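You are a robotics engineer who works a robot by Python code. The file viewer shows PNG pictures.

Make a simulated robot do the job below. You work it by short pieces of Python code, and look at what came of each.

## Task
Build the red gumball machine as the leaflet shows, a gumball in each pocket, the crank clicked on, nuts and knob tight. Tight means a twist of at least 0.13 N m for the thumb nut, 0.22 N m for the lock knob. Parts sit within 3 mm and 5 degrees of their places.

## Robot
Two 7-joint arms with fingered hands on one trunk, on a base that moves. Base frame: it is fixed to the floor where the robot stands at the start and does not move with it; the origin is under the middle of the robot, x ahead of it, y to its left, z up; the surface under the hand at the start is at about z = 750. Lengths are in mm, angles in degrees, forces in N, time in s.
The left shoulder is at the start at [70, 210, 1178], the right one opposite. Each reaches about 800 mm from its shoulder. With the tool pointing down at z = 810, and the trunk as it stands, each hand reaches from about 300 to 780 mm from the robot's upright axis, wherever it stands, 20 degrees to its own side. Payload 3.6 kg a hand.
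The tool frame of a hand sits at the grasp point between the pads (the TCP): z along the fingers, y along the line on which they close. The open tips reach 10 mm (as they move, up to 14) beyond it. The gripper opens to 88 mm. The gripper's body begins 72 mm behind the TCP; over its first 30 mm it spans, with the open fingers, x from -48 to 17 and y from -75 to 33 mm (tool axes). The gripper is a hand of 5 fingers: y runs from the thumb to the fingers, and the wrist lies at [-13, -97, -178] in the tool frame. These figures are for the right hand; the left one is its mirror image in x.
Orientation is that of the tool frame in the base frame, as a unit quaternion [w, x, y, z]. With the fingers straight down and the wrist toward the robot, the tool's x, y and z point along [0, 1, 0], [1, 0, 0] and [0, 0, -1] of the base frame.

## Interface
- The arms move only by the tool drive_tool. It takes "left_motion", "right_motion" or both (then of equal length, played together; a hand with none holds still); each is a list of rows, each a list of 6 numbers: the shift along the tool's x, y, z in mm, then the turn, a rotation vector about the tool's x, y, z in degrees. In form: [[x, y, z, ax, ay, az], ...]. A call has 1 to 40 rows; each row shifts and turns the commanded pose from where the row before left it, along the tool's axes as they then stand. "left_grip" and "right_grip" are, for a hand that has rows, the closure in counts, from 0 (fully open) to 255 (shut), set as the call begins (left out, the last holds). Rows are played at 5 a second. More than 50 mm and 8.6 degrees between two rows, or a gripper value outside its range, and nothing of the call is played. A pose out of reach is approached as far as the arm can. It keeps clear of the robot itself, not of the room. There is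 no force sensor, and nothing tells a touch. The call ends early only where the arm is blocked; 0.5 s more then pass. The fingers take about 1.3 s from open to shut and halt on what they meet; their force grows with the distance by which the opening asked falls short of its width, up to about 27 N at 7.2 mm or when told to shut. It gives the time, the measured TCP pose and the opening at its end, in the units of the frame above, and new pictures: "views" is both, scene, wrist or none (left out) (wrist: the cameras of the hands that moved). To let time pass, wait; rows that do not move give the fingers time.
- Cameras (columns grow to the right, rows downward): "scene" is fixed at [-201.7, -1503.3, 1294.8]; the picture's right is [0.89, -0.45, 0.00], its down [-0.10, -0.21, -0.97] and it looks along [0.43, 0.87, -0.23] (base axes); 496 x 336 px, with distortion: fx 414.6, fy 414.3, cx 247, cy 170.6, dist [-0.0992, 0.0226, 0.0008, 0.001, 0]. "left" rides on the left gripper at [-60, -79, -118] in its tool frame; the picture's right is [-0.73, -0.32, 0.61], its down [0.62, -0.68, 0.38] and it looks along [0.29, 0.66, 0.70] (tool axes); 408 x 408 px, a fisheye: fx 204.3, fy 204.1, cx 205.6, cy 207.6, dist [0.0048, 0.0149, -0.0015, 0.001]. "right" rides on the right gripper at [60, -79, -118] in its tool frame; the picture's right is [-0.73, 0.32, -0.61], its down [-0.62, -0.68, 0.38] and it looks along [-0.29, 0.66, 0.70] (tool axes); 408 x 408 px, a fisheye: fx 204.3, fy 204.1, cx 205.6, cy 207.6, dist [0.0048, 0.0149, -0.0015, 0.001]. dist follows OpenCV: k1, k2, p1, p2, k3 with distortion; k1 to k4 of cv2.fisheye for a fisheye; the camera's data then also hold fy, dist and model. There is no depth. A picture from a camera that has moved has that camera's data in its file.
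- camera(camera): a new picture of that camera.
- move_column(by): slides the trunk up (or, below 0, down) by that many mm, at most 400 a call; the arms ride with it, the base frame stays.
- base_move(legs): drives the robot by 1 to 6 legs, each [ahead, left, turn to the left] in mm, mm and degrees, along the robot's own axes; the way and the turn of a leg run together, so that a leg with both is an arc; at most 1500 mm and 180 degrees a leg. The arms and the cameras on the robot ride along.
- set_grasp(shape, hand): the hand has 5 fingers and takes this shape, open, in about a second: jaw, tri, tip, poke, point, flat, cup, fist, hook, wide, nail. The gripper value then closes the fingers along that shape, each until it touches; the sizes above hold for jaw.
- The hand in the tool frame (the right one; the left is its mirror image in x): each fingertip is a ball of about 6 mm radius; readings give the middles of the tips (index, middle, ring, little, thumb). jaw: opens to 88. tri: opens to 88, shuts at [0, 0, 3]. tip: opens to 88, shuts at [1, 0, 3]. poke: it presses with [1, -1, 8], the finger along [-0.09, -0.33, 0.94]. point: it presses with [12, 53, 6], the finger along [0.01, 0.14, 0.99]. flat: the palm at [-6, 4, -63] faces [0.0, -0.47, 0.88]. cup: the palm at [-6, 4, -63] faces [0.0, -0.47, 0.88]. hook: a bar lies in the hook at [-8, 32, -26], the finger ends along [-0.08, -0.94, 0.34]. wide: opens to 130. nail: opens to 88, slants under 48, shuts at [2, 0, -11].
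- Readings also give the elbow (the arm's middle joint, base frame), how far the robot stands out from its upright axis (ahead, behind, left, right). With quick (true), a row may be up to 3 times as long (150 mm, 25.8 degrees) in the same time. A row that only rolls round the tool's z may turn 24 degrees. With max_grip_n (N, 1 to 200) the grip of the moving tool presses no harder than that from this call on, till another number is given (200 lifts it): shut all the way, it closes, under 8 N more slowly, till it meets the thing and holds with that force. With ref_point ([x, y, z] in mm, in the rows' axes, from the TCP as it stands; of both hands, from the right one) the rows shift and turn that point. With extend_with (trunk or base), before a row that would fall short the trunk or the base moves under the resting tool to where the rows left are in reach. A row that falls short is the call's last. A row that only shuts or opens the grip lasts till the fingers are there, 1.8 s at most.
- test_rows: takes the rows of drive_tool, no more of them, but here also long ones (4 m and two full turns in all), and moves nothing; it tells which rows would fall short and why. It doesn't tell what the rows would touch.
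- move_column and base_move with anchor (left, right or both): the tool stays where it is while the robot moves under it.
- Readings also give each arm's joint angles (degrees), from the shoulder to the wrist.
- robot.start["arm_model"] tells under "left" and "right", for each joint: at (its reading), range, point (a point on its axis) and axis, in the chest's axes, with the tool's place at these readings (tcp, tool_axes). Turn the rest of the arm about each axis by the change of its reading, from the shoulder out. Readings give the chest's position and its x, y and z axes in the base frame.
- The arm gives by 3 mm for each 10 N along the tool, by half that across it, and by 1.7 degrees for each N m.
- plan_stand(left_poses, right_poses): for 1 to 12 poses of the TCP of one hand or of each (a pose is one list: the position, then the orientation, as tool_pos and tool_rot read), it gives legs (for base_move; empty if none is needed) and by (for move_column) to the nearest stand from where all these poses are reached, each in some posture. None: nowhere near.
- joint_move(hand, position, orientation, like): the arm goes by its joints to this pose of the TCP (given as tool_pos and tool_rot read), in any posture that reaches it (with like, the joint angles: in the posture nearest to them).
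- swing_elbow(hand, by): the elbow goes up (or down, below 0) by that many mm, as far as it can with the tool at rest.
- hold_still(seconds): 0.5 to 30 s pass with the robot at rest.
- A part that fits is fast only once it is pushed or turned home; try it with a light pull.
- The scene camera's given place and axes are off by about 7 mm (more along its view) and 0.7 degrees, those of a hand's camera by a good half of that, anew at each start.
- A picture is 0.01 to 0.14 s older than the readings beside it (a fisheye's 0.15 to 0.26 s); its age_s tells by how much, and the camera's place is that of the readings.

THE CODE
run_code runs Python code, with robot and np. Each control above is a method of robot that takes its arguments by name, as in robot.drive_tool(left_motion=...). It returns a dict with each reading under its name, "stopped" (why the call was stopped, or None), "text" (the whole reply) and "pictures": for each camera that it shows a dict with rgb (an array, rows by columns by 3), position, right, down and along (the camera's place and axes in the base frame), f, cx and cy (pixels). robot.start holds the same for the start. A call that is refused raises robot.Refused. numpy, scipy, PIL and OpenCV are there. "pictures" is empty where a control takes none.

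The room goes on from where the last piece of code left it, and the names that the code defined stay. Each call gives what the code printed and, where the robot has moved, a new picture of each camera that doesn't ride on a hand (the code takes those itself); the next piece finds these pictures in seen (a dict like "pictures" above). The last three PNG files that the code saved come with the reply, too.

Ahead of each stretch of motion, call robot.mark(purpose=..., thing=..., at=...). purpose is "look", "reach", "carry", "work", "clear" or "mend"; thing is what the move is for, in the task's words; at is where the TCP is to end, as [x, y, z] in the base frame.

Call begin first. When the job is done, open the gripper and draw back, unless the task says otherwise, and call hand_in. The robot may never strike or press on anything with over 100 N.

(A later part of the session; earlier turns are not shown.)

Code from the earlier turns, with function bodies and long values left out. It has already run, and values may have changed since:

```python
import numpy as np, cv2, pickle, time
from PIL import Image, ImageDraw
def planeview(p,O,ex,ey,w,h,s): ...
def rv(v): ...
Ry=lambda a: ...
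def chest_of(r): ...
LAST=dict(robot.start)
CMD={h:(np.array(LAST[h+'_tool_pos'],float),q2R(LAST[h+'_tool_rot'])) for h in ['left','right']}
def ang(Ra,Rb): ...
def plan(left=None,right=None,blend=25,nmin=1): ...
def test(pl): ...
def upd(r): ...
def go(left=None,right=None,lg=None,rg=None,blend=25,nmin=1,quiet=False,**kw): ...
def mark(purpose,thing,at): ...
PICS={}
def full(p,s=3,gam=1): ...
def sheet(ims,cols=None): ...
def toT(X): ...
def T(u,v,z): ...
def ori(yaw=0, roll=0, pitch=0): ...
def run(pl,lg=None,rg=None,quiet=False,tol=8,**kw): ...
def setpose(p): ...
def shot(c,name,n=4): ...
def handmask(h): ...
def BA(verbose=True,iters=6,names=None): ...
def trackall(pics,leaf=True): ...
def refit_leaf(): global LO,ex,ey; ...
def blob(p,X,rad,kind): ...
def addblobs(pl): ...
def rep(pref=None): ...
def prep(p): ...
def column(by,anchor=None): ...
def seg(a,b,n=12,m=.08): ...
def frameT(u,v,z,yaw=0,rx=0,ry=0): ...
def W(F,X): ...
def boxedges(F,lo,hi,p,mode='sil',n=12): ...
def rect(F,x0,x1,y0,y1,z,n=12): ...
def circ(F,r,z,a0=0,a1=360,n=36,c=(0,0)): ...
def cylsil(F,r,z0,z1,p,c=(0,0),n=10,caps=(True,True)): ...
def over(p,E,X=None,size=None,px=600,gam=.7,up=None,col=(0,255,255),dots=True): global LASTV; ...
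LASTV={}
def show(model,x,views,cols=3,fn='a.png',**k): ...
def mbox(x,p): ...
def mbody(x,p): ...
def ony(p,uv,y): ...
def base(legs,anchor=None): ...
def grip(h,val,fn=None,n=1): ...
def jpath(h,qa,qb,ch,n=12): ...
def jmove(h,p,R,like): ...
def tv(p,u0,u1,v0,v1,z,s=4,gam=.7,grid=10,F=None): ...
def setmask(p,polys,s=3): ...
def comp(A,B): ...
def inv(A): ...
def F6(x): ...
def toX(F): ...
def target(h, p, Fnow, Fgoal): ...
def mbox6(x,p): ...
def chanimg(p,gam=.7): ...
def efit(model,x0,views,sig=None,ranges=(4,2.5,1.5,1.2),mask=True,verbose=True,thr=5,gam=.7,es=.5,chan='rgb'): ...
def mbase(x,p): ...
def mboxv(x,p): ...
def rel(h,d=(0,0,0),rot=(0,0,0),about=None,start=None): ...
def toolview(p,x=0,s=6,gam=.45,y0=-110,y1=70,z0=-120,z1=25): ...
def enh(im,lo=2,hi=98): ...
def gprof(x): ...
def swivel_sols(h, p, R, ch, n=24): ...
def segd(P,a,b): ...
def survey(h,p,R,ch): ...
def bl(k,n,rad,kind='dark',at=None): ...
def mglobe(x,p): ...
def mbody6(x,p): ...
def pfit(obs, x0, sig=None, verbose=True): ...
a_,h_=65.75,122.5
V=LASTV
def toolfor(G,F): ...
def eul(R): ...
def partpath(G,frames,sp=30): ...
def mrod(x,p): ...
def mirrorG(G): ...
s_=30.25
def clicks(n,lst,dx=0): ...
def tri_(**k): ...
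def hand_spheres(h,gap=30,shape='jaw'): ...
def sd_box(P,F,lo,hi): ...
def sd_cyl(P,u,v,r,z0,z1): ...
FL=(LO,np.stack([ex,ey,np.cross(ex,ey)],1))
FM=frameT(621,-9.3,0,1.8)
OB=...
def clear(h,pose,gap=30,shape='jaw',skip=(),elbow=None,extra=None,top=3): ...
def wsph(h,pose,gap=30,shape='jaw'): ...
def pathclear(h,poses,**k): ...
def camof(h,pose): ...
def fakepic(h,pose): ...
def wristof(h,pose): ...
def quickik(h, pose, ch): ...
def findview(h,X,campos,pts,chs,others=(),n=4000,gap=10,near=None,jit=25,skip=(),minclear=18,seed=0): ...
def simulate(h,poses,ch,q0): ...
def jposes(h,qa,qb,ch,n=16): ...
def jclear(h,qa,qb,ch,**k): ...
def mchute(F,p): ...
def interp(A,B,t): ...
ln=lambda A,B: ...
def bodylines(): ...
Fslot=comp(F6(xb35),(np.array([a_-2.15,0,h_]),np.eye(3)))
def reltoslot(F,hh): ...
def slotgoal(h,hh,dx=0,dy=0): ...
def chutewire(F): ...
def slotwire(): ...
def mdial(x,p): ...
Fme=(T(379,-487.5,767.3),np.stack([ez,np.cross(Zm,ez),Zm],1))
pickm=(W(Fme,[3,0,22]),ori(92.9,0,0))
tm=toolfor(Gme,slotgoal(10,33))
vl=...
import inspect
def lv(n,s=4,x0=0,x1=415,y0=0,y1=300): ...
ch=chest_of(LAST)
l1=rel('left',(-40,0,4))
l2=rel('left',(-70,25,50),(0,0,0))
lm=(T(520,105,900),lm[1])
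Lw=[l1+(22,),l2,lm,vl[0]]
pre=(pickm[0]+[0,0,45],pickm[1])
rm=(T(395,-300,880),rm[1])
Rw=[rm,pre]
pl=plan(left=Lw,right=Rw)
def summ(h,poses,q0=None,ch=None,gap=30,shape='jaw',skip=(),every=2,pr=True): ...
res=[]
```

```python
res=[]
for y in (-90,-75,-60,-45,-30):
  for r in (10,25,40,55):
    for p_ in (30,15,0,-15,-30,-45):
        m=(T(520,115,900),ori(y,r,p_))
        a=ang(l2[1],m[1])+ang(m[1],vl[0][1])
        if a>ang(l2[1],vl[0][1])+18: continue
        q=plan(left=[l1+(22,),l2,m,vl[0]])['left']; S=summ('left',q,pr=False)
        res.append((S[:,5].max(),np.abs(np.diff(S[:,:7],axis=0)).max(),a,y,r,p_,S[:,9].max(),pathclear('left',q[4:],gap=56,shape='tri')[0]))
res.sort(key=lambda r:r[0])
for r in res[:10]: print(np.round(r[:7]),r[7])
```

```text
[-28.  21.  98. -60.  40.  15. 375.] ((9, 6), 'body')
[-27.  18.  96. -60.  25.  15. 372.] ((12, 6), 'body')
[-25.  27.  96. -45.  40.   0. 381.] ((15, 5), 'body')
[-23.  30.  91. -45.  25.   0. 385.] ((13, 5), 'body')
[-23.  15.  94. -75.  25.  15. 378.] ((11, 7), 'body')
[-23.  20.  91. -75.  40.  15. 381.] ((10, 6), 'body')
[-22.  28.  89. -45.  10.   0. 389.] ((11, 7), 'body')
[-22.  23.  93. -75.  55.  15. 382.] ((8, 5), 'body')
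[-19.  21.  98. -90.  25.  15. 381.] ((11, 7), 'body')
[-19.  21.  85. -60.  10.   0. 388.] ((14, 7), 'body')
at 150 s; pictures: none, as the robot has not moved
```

```python
l2=rel('left',(-72,35,45))
m=(T(505,135,895),ori(-62,25,12))
Lw=[l1+(22,),l2,m,vl[0]]
pl=plan(left=Lw,right=Rw)
S=summ('left',pl['left'],gap=56,shape='tri')
print(pathclear('left',pl['left'][3:],gap=56,shape='tri'))
mark('reach','coin plate',pre[0])
upd(robot.set_grasp(shape='tri',hand='right')); print(LAST['right_finger_gap'])
run(pl,rg=0)
shot('right','R41'); shot('left','L41')
sheet([full(PICS['L41'],2),full(PICS['R41'],2)]).save('a.png')
```

```text
left
[[  53.1   45.2 -113.   109.7  -57.7  -47.5   39.2    0.1  317.   311.9 1042.7]
 [  51.8   49.8 -114.9  117.9  -58.8  -51.1   35.4    0.   299.7  330.5 1048.7]
 [  55.6   59.9 -115.7  129.7  -51.   -50.3   31.8    0.   274.2  365.5 1083. ]
 [  61.7   63.4 -114.4  134.3  -31.2  -49.9   28.6    0.   271.9  375.6 1106.3]
 [  69.6   66.1 -113.5  136.3   -9.6  -49.5   25.3    0.   271.1  382.8 1130.5]
 [  78.3   67.8 -113.1  135.3   13.2  -49.1   20.8    0.   271.2  387.1 1153.5]
 [  86.2   68.4 -112.9  131.1   36.2  -49.3   14.7    0.   272.9  388.4 1172.8]
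 [  88.6   66.3 -112.2  119.5   55.   -38.4    7.6    0.   283.5  383.2 1178.7]
 [  88.9   62.1 -112.9  105.9   79.9  -27.1   -7.2    0.1  302.9  371.6 1178.6]
 [  84.1   58.5 -108.2   94.6  106.   -24.9  -27.4    0.   317.7  360.3 1165.4]]
[((-9, 0), 'chute'), ((14, 0), 'table'), ((15, 0), 'body'), ((16, 0), 'base'), ((25, 0), 'ring')]
[((22, 15), 'body'), ((42, 3), 'chute'), ((52, 0), 'table'), ((59, 0), 'wheel'), ((62, 0), 'base')]
79.3
left T [612.7 121.1 886.2] errT [-0.8  0.8  0.2] rerr [ 0.3 -0.2 -0.1] gap 55.9 
   q [83.8, 58.8, -107.5, 95.4, 103.7, -25.2, -25.6] elbowT [ 315.3  361.7 1165.6]
right T [ 402.7 -487.   814.1] errT [ 1.8 -0.6 -1.2] rerr [ 0.2 -0.1 -0. ] gap 79.9 
   q [64.8, 85.1, -100.9, 95.6, 128.9, -56.6, -107.0] elbowT [ 184.1 -608.8 1163.2]
t 155.1 chestT [  67.4  -96.  1192.3] stopped None
at 155 s; pictures: scene, a.png
```

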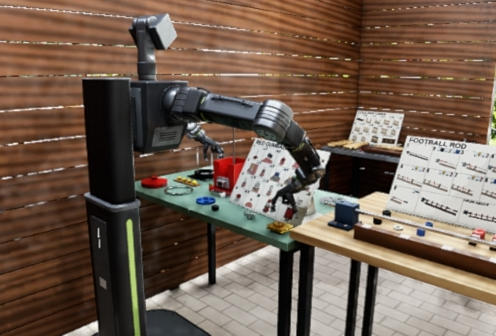

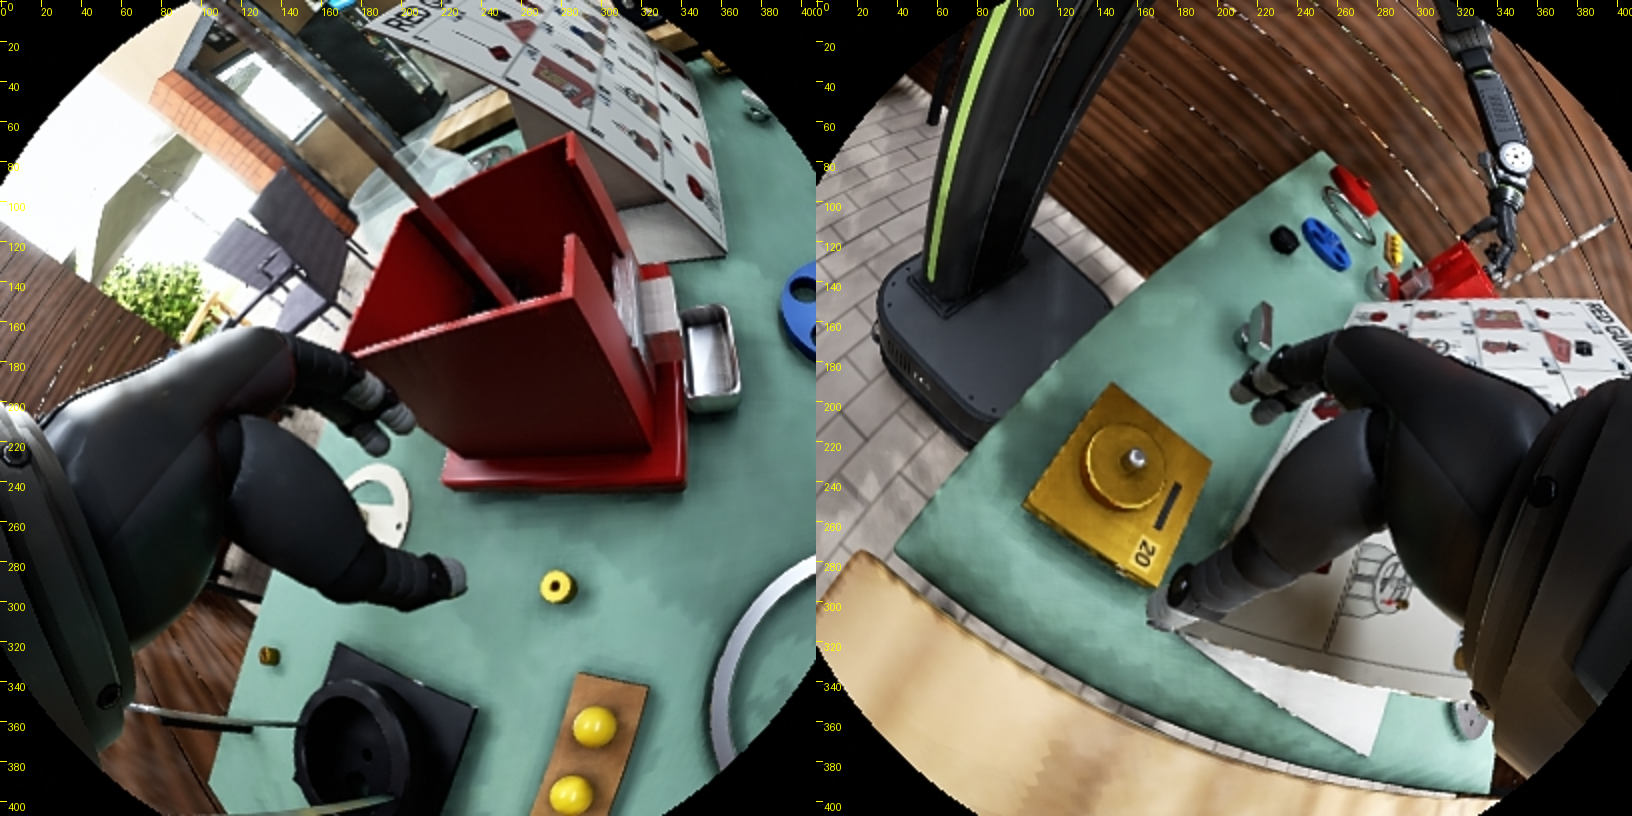

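```python
print(LAST['right_fingertips'],LAST['right_finger_gap'])
print(toT(Fme[1].T))
def mechwire(F,p=None):
    E=[W(F,seg((5.6,y,-33),(5.6,y,33),14,0)) for y in (36,-36)]+[W(F,seg((5.6,-36,z),(5.6,36,z),14,0)) for z in (33,-33)]
    E+=[W(F,seg((-5.6,y,-33),(-5.6,y,33),14,0)) for y in (36,-36)]
    D=comp(F,(np.array([0,0,-7.5]),Ry(90)))
    E+=[circ(D,20,13.6),circ(D,4,23.6,n=12)]
    return E
sheet([over('R41',mechwire(Fme),px=900,size=130),tv('R41',320,460,-550,-420,773,s=6)]).save('a.png')
```

```text
[[7.8, 49.3, 2.1], [-6.9, 49.8, 3.2], [-21.3, -6.2, -46.9], [-30.9, -7.2, -50.7], [0.6, -49.9, 1.2]] 79.9
[[ 0.   0.   1. ]
 [ 0.1 -1.   0. ]
 [ 1.   0.1  0. ]]
at 155 s; pictures: a.png
```

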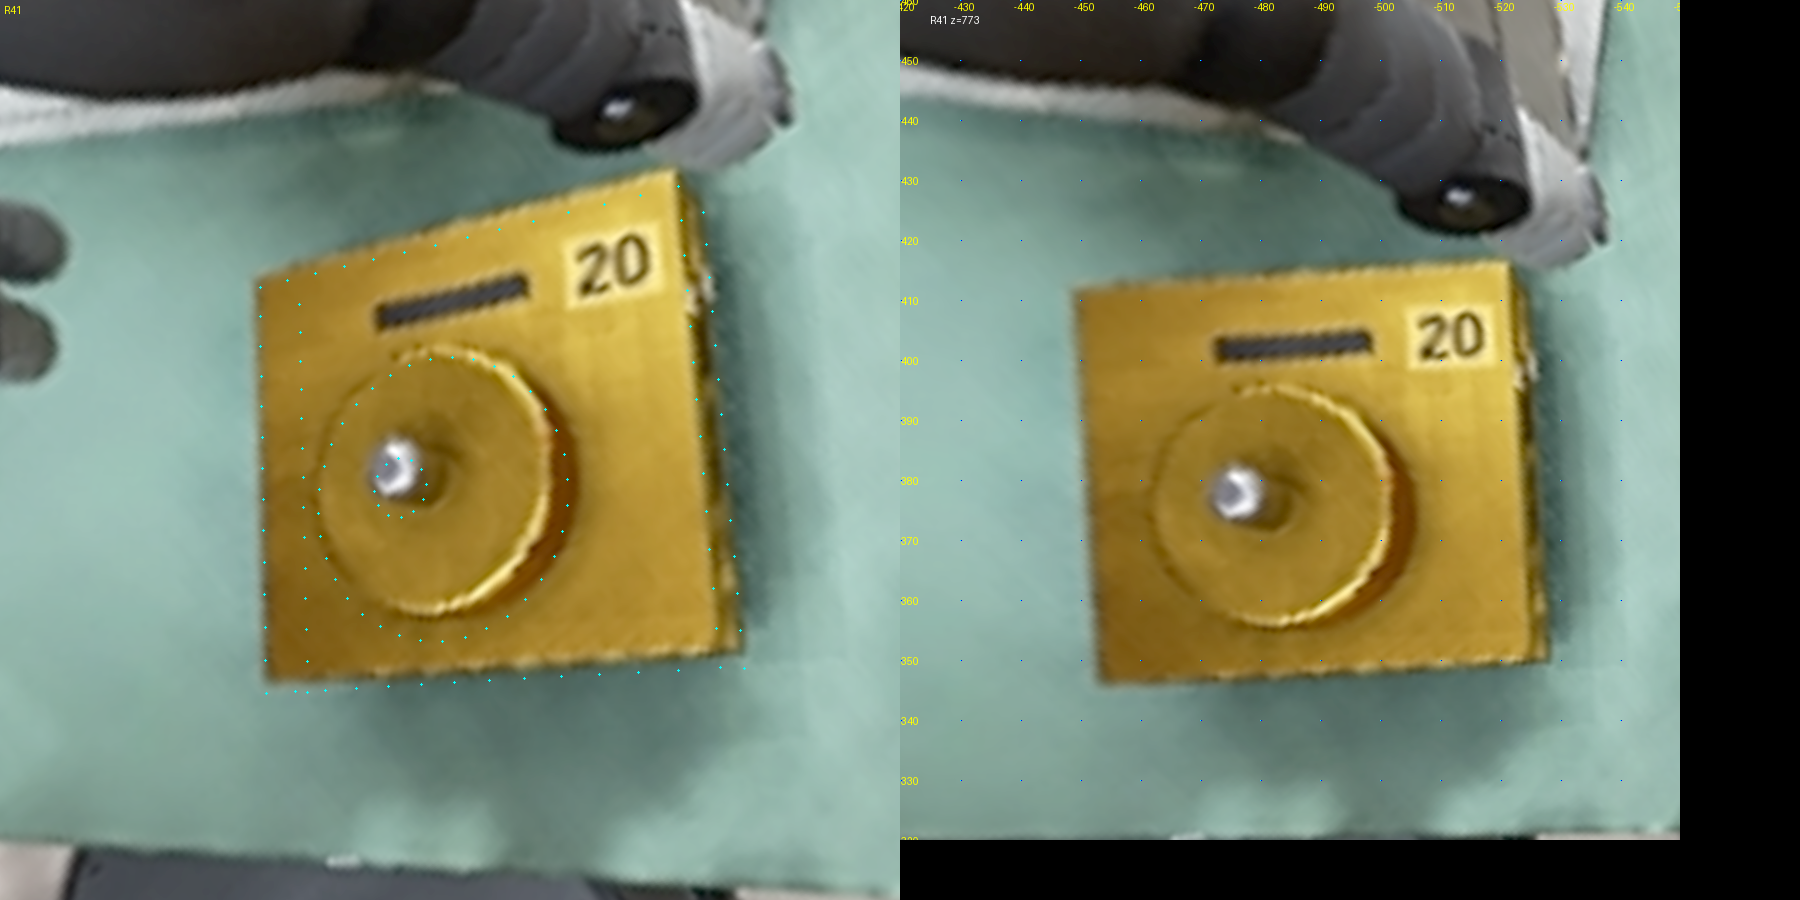

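```python
pickm=(T(401.4,-485.0,770.5),ori(93.4,0,0))
mark('reach','coin plate',pickm[0])
go(right=[pickm+(18,)])
shot('right','R42'); 
grip('right',255,200)
shot('right','R43')
Fme=comp(frameT(379.5,-486.2,767.3,3.4),(np.zeros(3),np.array([[0,0,1],[0,-1,0],[1,0,0.]])))
sheet([over(n,mechwire(Fme),px=900,size=150) for n in ('R42','R43')]).save('a.png')
```

```text
right T [ 402.4 -487.5  769.5] errT [ 1.  -2.5 -1. ] rerr [0.4 0.1 0.1] gap 79.9 
   q [59.4, 79.6, -102.0, 89.2, 132.4, -52.7, -113.1] elbowT [ 203.8 -599.3 1147.3]
t 156.5 chestT [  67.6  -96.  1192.3] stopped None
right gap 64.0 [[7.8, 40.8, 4.0], [-7.3, 39.8, 3.5], [-20.5, -6.1, -48.9], [-29.7, -6.9, -54.7], [0.5, -37.5, 3.0]] T [ 402.7 -487.8  770. ] t 157.8 None
at 158 s; pictures: scene, a.png
```

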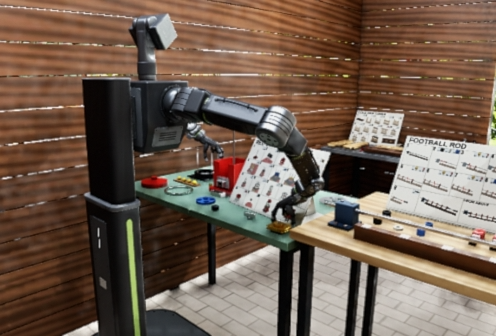

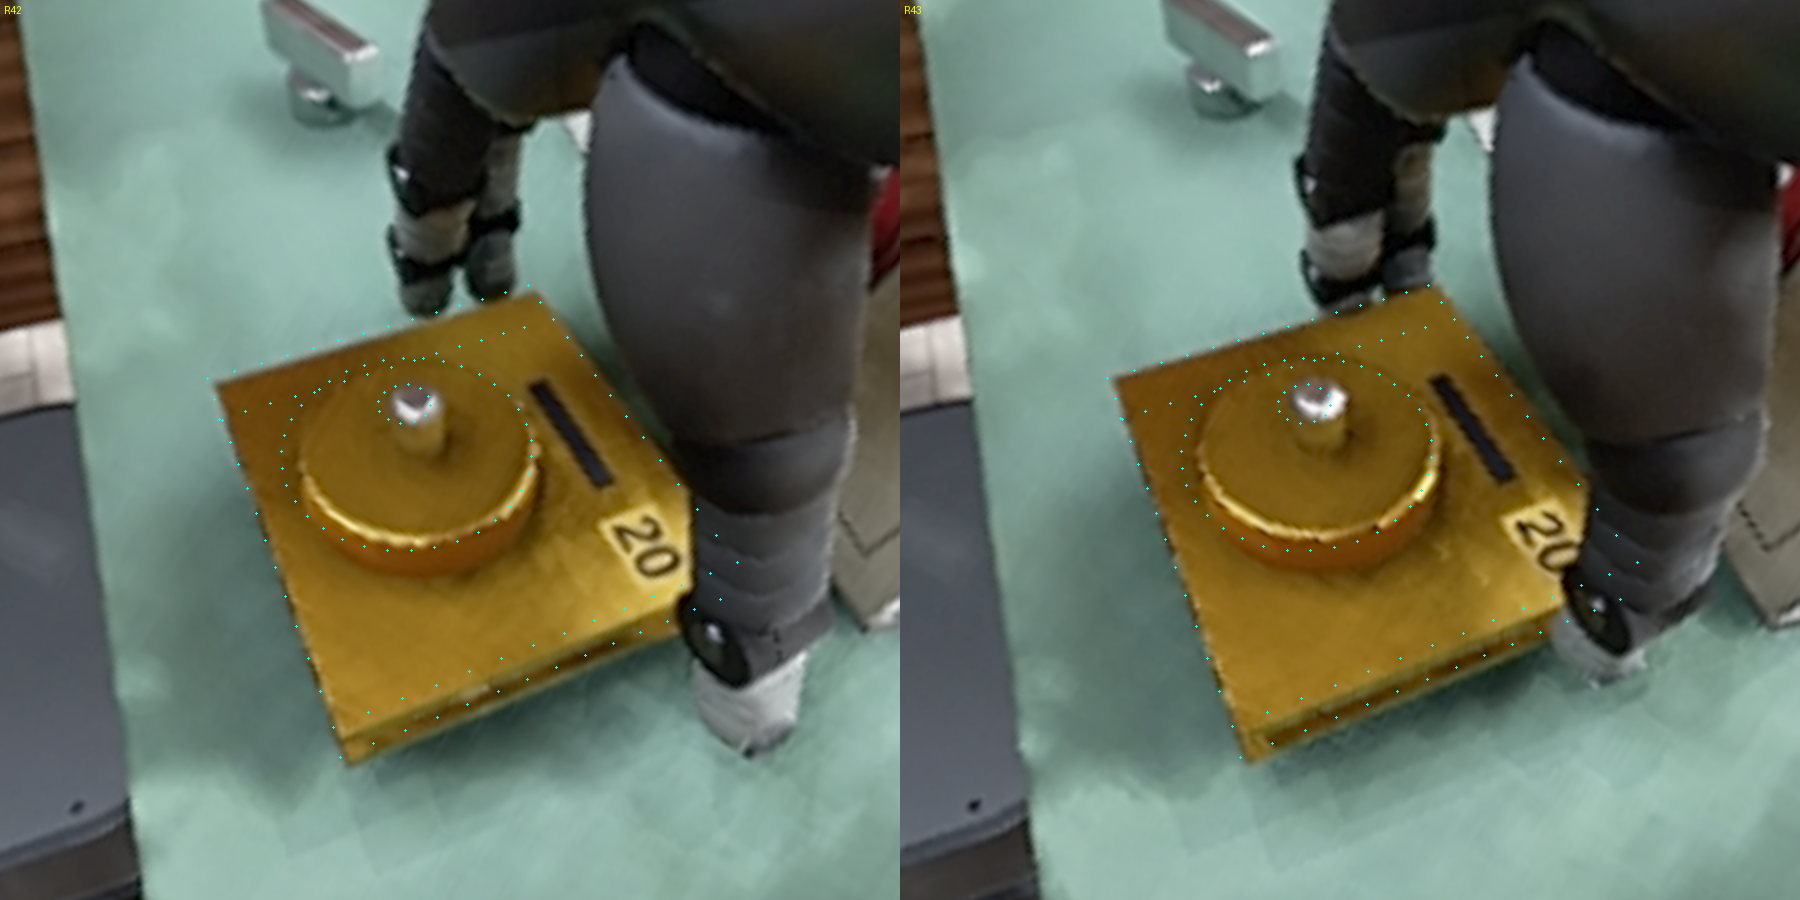

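```python
def mechE(F,p):
    E=boxedges(F,[2.7,-36,-33],[5.6,36,33],p,'sil')
    return E
def mm_(x,p):
    F=comp(F6(x[:6]),(np.zeros(3),np.array([[0,0,1],[0,-1,0],[1,0,0.]])))
    D=comp(F,(np.array([0,0,x[6]]),Ry(90)))
    return [W(F,seg((5.6,y,-33),(5.6,y,z1),14)) for y,z1 in ((36,10),(-36,5))]+[W(F,seg((5.6,-36,-33),(5.6,36,-33),14)),W(F,seg((5.6,-36,33),(5.6,-10,33),8))]+[W(F,seg((-5.6,36,-33),(-5.6,36,10),14))]+[circ(D,x[7],5.6,20,160,14)]
x=efit(mm_,[381,-487,767.3,3.4,0,0,-6.5,19.5],['R43'],sig=[3,3,.5,2,1,1,2,2])
Fme=comp(F6(x[:6]),(np.zeros(3),np.array([[0,0,1],[0,-1,0],[1,0,0.]])))
over('R43',mm_(x,None),px=900,size=130).save('a.png')
print(PICS['R43'].keys())
Gme=comp(inv(PICS['R43']['toolb']),Fme); print(Gme[0],Gme[1])
tm=toolfor(Gme,slotgoal(12,33)); print(toT(tm[0]),toT(tm[1].T))
a=rel('right',(-5,0,45)); 
b=(T(400,-330,900),interp(a,tm,.35)[1]); c=(T(470,-70,965),interp(a,tm,.9)[1])
pl=plan(right=[a+(22,),b,c,tm+(25,)]); test(pl); S=summ('right',pl['right'],gap=66,shape='tri')
```

```text
x [ 379.9 -486.9  767.     3.7    1.6    0.1   -5.7   19.3] 
 sd [0.1 0.3 0.4 0.3 0.4 0.7 0.6 0.4] 
 {'R43': (64, 0.24)}
dict_keys(['position', 'right', 'down', 'along', 'f', 'cx', 'cy', 'fy', 'dist', 'model', 'age_s', 'rgb', 'cam', 'tool', 'cmd', 'q', 'tips', 'name', 'raw', 'd', 'tool0', 'toolb'])
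[22.9  1.5  3.3] [[-0. -0. -1.]
 [-0. -1.  0.]
 [-1.  0.  0.]]
[554.3 -13.4 967.4] [[ 0.  0. -1.]
 [-0.  1.  0.]
 [ 1.  0.  0.]]
19 rows: right hand would fall short: row 9, 10, 11, 12, 13 (row 9: joint 4 at its end (1 is at the shoulder); short by 29.0 mm and 5.0 degrees; another posture of the arm reaches the last pose; with extend_with the robot looks for a place from which the rows are in reach)
right fingertips at the last pose, as now bent (base frame): [[517.0, 212.0, 960.0], [516.0, 210.0, 975.0], [484.0, 149.0, 988.0], [479.0, 146.0, 997.0], [543.0, 138.0, 967.0]]
right
[[  60.9   81.4 -101.8   92.1  130.2  -53.1 -110.3    0.2  197.7 -605.7 1151.5]
 [  64.5   88.2  -99.9  103.7  125.6  -51.5 -104.1    0.   168.5 -612.4 1171.6]
 [  64.9   94.2  -99.2  123.4  113.8  -34.8  -95.     0.1  139.8 -614.8 1185.8]
 [  63.2   94.7  -98.7  139.1   79.3  -20.5  -66.     0.   137.5 -614.8 1187. ]
 [  52.    83.4  -91.2  143.    18.2  -19.5  -14.4   14.9  186.4 -608.  1152.6]
 [  36.3   65.4  -80.1  143.   -12.8  -35.8   -2.3   20.4  231.1 -573.5 1071.7]
 [  36.3   46.6  -83.9  141.8  -26.3  -54.    -8.2    0.   275.6 -509.6 1008. ]
 [  36.5   33.6  -84.3  131.4  -36.4  -54.6  -10.7    0.   299.8 -452.   976.5]
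 [  38.9   27.9  -82.8  121.5  -38.9  -50.2   -8.9    0.   317.7 -424.3  974. ]
 [  40.5   23.5  -81.6  113.5  -41.9  -46.4   -6.8    0.2  329.3 -402.1  973.1]]
[((-16, 0), 'mech'), ((23, 0), 'table'), ((25, 0), 'leaf'), ((52, 0), 'wood'), ((54, 18), 'body')]
at 158 s; pictures: scene, a.png
```

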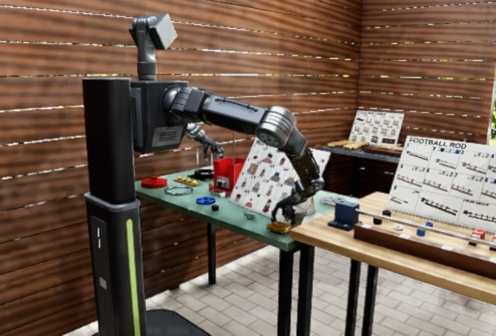

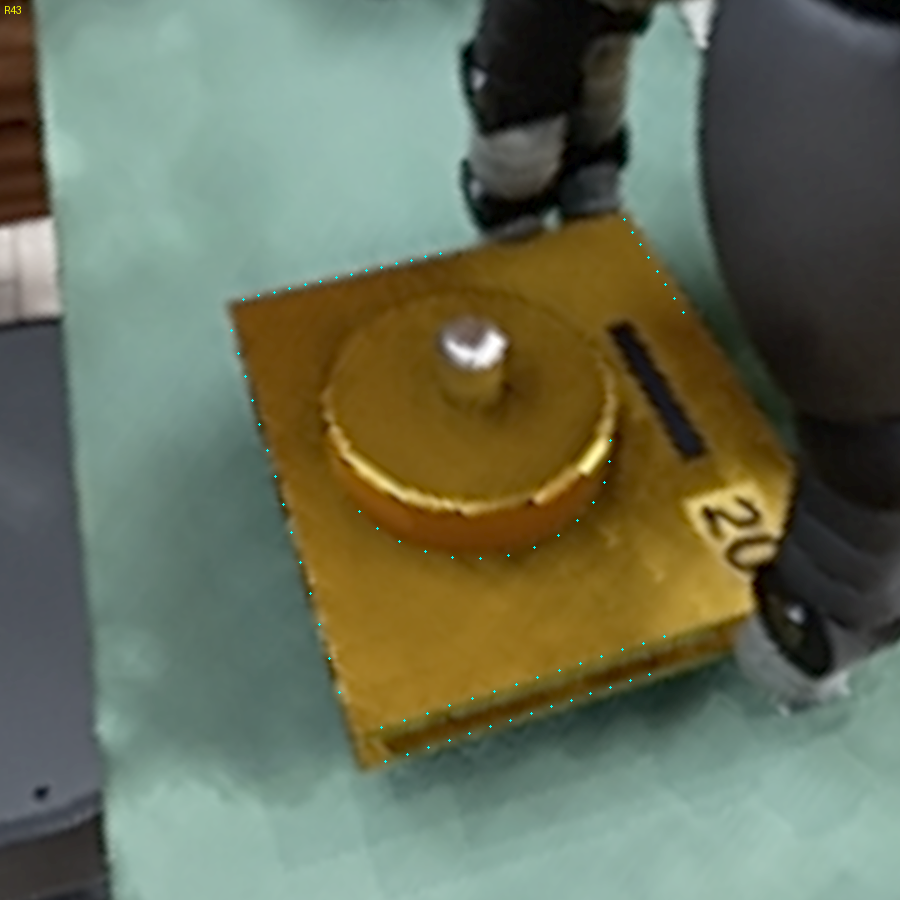

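```python
def partclear(G,poses,P,r=0,skip=()):
    best={}
    for i,ps in enumerate(poses):
        X=W(comp(ps,G),P)
        for k,f in OB.items():
            if k in skip: continue
            v=float((f(X)-r).min())
            if k not in best or v<best[k][0]: best[k]=(round(v),i)
    return sorted([(v,k) for k,v in best.items()])[:4]
Pm=np.array([(x,y,z) for x in(-16,6) for y in(-36,0,36) for z in(-33,0,33)],float)
a=rel('right',(-3,5,40))
b=(T(425,-350,845),interp(a,tm,.12)[1]); b2=(T(440,-190,870),interp(a,tm,.4)[1]); c=(T(505,-50,965),interp(a,tm,.9)[1])
pl=plan(right=[a+(22,),b,b2,c,tm+(25,)]); test(pl); S=summ('right',pl['right'],gap=66,shape='tri',skip=('mech',)); print(partclear(Gme,pl['right'],Pm,skip=('mech',)))
print(min(np.linalg.norm(wsph('left',CMD['left'])[:,None,:3]-wsph('right',b_)[None,:,:3],axis=2).min() for b_ in pl['right']))
```

```text
19 rows: every row is in reach
right fingertips at the last pose, as now bent (base frame): [[517.0, 212.0, 960.0], [516.0, 210.0, 975.0], [484.0, 149.0, 988.0], [479.0, 146.0, 997.0], [543.0, 138.0, 967.0]]
right
[[  61.    81.3 -101.8   92.3  130.1  -53.  -110.     0.2  198.1 -605.7 1151.4]
 [  64.6   85.  -100.3  103.4  124.1  -50.5 -100.4    0.   183.7 -609.8 1164.2]
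 [  66.5   82.8 -100.   115.9  111.8  -40.3  -84.6    0.   195.4 -607.4 1161.4]
 [  67.6   77.8 -102.   127.3   83.8  -28.6  -57.9    0.   219.3 -600.5 1151.8]
 [  58.6   68.2  -96.   135.2   35.9  -30.9  -17.6    0.   254.8 -580.6 1116.7]
 [  49.2   56.9  -88.8  138.1    8.8  -43.1   -4.9    0.   281.7 -547.6 1067.9]
 [  45.1   46.9  -86.5  137.    -8.6  -51.2   -4.4    0.   300.5 -510.8 1031.2]
 [  43.    36.8  -86.2  132.1  -24.   -55.    -6.8    0.   316.6 -467.  1001.9]
 [  42.9   28.5  -85.7  122.3  -35.7  -52.5   -6.6    0.   330.4 -427.3  986.9]
 [  43.4   23.8  -84.7  113.5  -42.2  -48.3   -3.9    0.   338.7 -403.5  982.3]]
[((23, 0), 'table'), ((25, 0), 'leaf'), ((43, 4), 'crank'), ((53, 0), 'wood'), ((54, 18), 'body')]
[((9, 17), 'body'), ((12, 0), 'table'), ((23, 0), 'leaf'), ((31, 4), 'crank')]
116.11668839544275
at 158 s; pictures: scene
```

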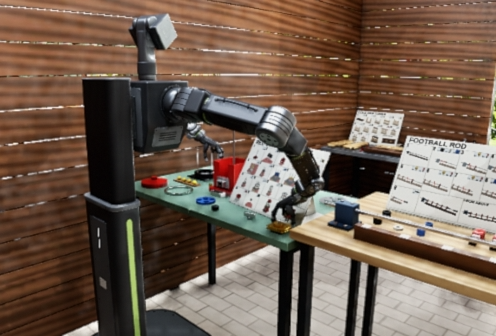

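```python
tm=toolfor(Gme,slotgoal(14,33)); c=(T(505,-50,970),interp(a,tm,.9)[1])
mark('carry','coin plate',tm[0])
go(right=[a+(22,),b,b2,c,tm+(25,)])
OB.pop('mech')
print(LAST['right_fingertips'])
shot('right','R44'); shot('left','L44')
Fh=comp(PICS['R44']['toolb'],Gme)
def mw(F): 
    E=[W(F,seg((x,y,-33),(x,y,33),14,0)) for x in (5.6,2.7,-2.7,-5.6) for y in (36,-36)]
    return E+[W(F,seg((5.6,-36,z),(5.6,36,z),20,0)) for z in (33,-33)]
sheet([over(n,mw(Fh)+slotwire(),X=Fslot[0]+[0,0,25],px=900,size=150) for n in ('L44','R44')]).save('a.png')
```

```text
right T [555.5 -13.2 970.2] errT [1.2 0.2 0.8] rerr [-0.3  0.   0.1] gap 56.2 
   q [43.9, 24.3, -84.7, 114.5, -41.4, -48.6, -4.3] elbowT [ 338.5 -405.4  985. ]
t 162.9 chestT [  67.4  -94.2 1192.9] stopped None
[[7.8, 40.8, 4.0], [-7.3, 39.8, 3.5], [-21.5, -4.1, -55.3], [-31.6, -5.3, -57.9], [0.2, -35.7, 3.3]]
at 163 s; pictures: scene, a.png
```

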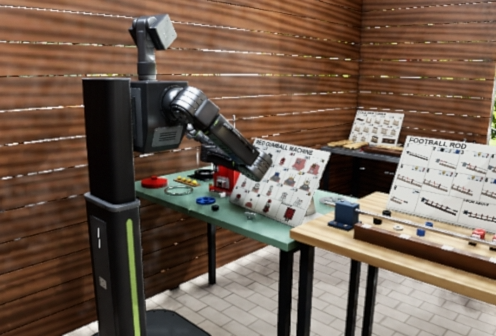

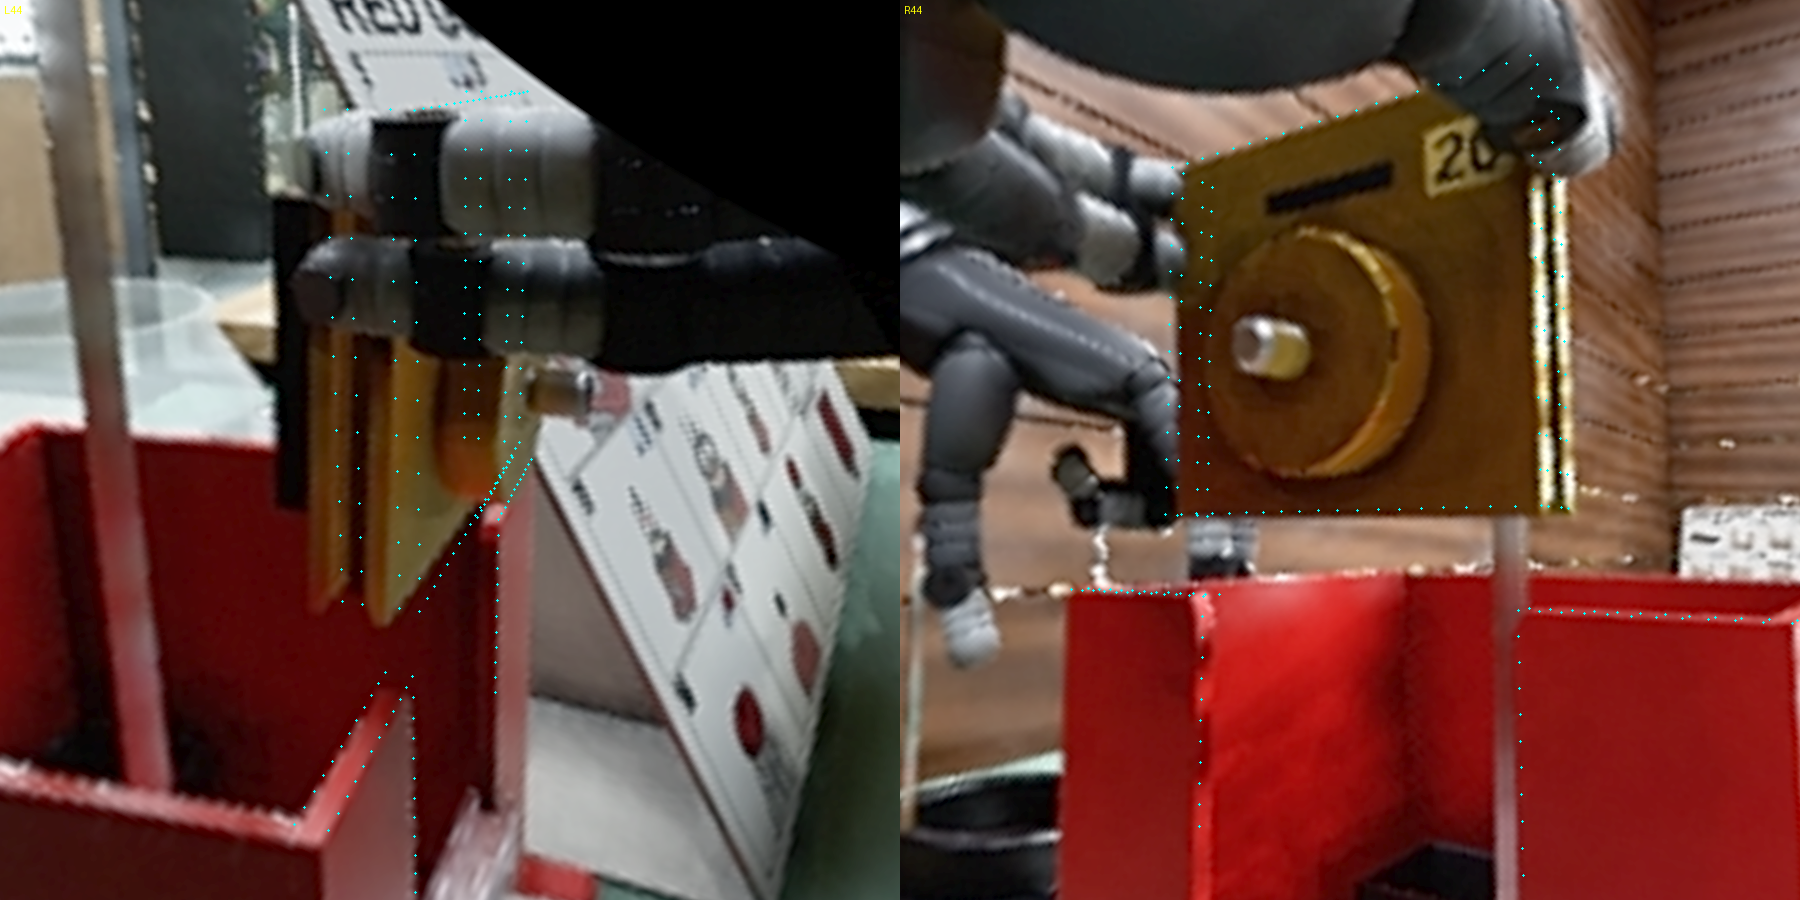

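```python
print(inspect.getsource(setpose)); print(type(V), V is LASTV)
sheet([over(n,[],X=Fslot[0]+[0,0,12],px=900,size=s,gam=.6) for n,s in (('L44',90),('R44',110))]).save('a.png')
```

```text
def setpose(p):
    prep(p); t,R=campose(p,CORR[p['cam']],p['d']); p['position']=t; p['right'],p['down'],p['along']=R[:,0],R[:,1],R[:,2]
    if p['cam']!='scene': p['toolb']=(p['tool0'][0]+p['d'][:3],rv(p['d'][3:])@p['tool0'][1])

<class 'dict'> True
at 163 s; pictures: a.png
```

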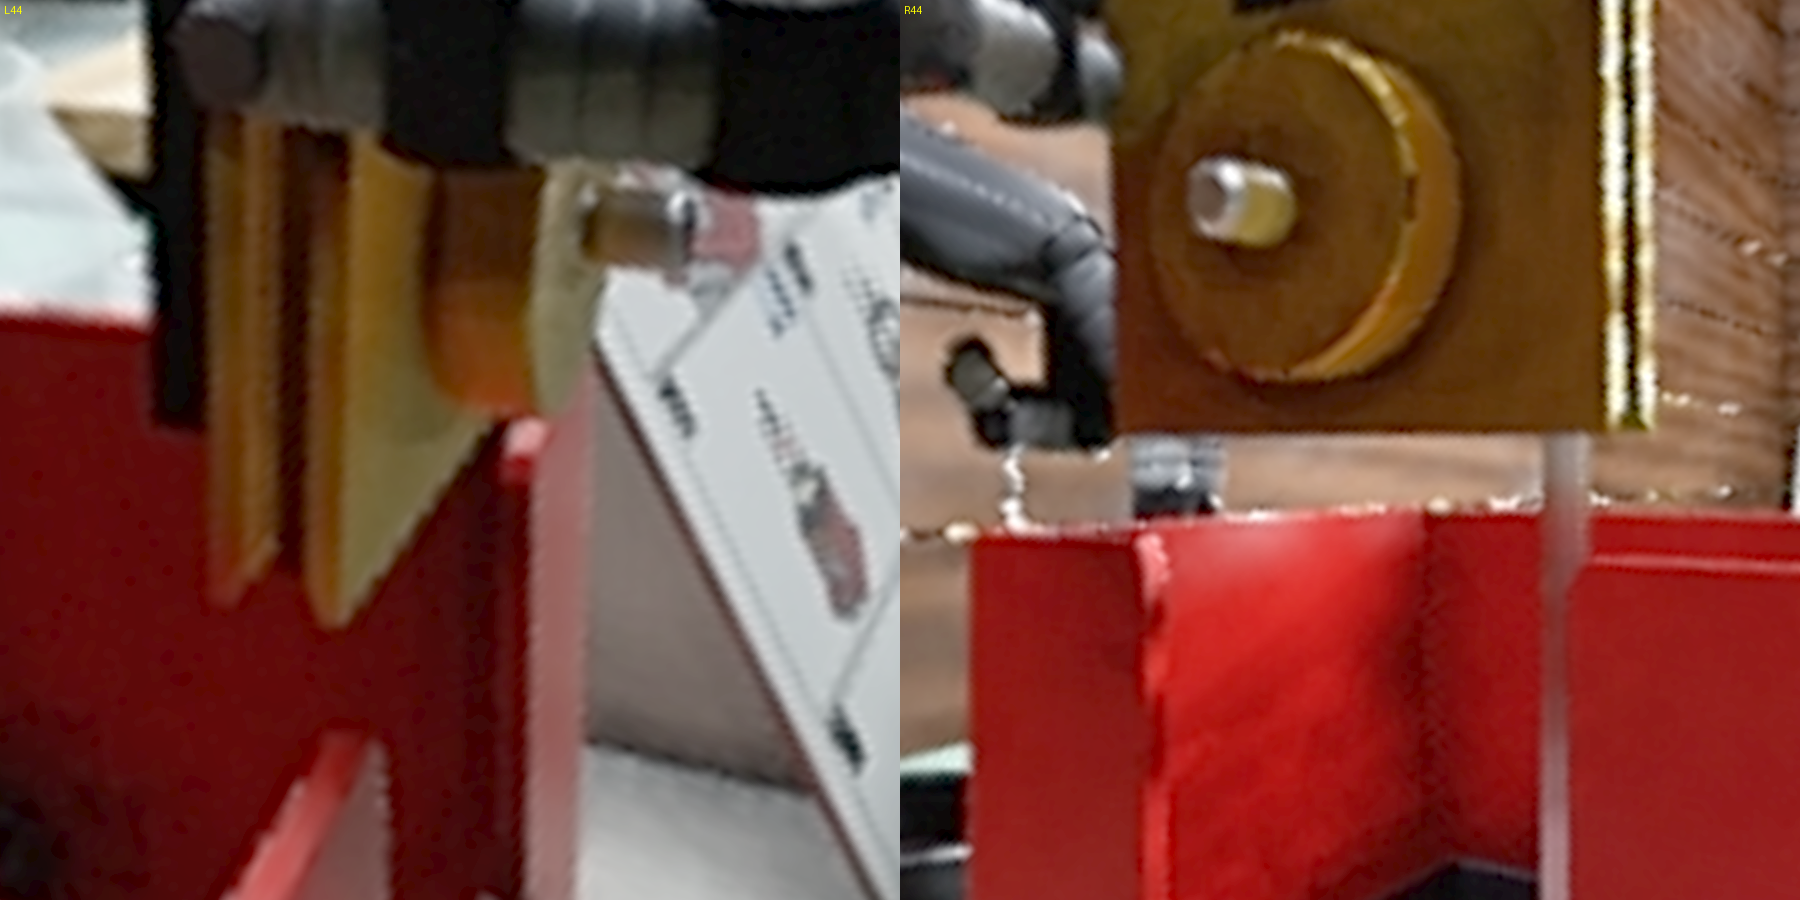

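```python
print(toX(FM),s_,a_)
def camfit(n,edges,sig=(1.5,1.5,1.5,.35,.35,.35),**k):
    p=PICS[n]; c=p['position'].copy(); E0=edges(p)
    mv=lambda x,X:(X-c)@rv(x[3:]).T+c+x[:3]
    x=efit(lambda x,p:[mv(x,e) for e in E0],np.zeros(6),[n],sig=sig,**k)
    Q=rv(x[3:]).T; p['position']=c-Q@x[:3]
    for a in ('right','down','along'): p[a]=Q@p[a]
    p['toolb']=(p['position']+Q@(p['toolb'][0]-c),Q@p['toolb'][1])
    return x
Fb=comp(Fslot,(np.array([2.15-65.75,0,0]),np.eye(3)))  # body top centre, x front, y right
hw=65.75
def bodyE(p):
    L=lambda a,b,n=12:W(Fb,seg(a,b,n))
    if p['cam']=='left':
        return [L((hw,-hw,0),(hw,-hw,-120)),L((hw,-hw,0),(-hw,-hw,0)),L((hw,-hw,-122.5),(-hw,-hw,-122.5)),L((hw,-30.25,-3),(hw,-30.25,-55)),L((hw,-hw,0),(hw,-33,0)),L((hw-4.3,-hw+5,0),(hw-4.3,-33,0)),L((hw,hw,-20),(hw,hw,-60)),L((hw,30.25,-20),(hw,30.25,-55)),L((20,hw,0),(-hw,hw,0)),L((-hw,hw,0),(-hw,-hw,0))]
    return [L((hw,-hw,0),(hw,-hw,-100)),L((hw,-hw,0),(hw,-33,0)),L((hw,-30.25,-3),(hw,-30.25,-55)),L((hw,30.25,-3),(hw,30.25,-55)),L((hw,33,0),(hw,hw,0)),L((hw,hw,0),(hw,hw,-100)),L((hw,-hw,0),(-hw,-hw,0)),L((-hw,-hw,0),(-hw,hw,0))]
for n in ('L44','R44'): camfit(n,bodyE)
sheet([over(n,bodyE(PICS[n]),px=900,gam=.6) for n in ('L44','R44')]).save('b.png')
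```

```text
[621.   -9.3   0.    1.8   0.    0. ] 30.25 65.75
x [ 2.1  1.4 -1.2  0.1  0.5 -0.6] 
 sd [0.3 0.3 0.4 0.1 0.1 0.1] 
 {'L44': (114, 0.16)}
x [-2.4 -0.2  0.3 -0.1  0.1 -0.4] 
 sd [0.7 0.3 0.2 0.1 0.1 0.2] 
 {'R44': (89, 0.28)}
at 163 s; pictures: b.png
```

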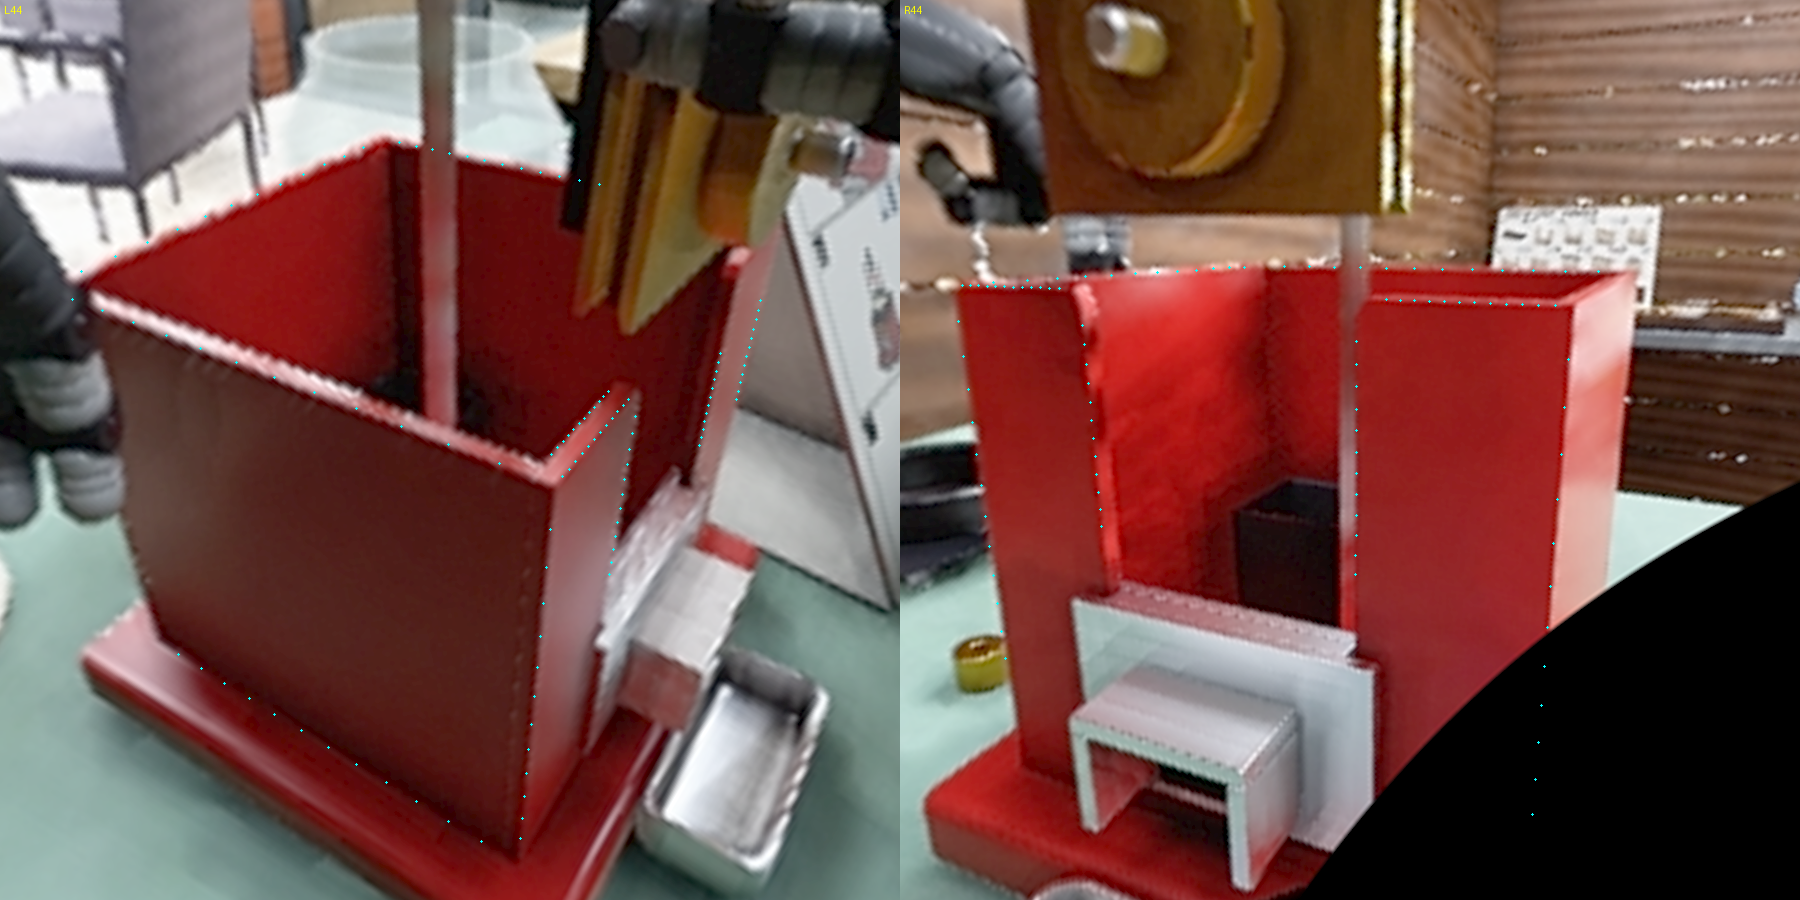

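```python
def mechE(x,p):
    F=F6(x); L=lambda a,b,n=12:W(F,seg(a,b,n))
    if p['cam']=='left':
        return [L((5.6,-36,-33),(5.6,-36,5)),L((-5.6,-36,-33),(-5.6,-36,5)),L((2.7,-36,-33),(2.7,-36,5)),L((5.6,-36,-33),(5.6,10,-33))]
    return [L((5.6,-36,-33),(5.6,36,-33),20),L((5.6,-36,-33),(5.6,-36,10)),L((5.6,36,-33),(5.6,36,12)),L((-5.6,36,-33),(-5.6,36,12)),L((5.6,-36,33),(5.6,12,33))]
x0=toX(comp(PICS['R44']['toolb'],Gme)); print(x0); x0[0]+=1
x=efit(mechE,x0,['L44','R44'],sig=[4,4,4,3,3,3],ranges=(3,2,1.5,1.2))
Fh=F6(x); reltoslot(Fh,33)
sheet([over(n,mechE(x,PICS[n])+slotwire(),X=Fslot[0]+[0,0,22],px=900,size=s,gam=.6) for n,s in (('L44',100),('R44',130))]).save('a.png')
```

```text
[ 559.7  -10.5  947.3 -177.3   -0.1   -0.2]
x [ 559.7  -11.2  946.5 -179.6    0.7   -2.6] 
 sd [0.2 0.2 0.1 0.3 0.2 0.3] 
 {'L44': (48, 0.19), 'R44': (54, 0.18)}
bottom ends in slot frame (front,right,up) [ -4.5 -30.7  14.3  -2.6  29.3  13.8] rot [-0.5  2.6 -1.8]
at 163 s; pictures: a.png
```

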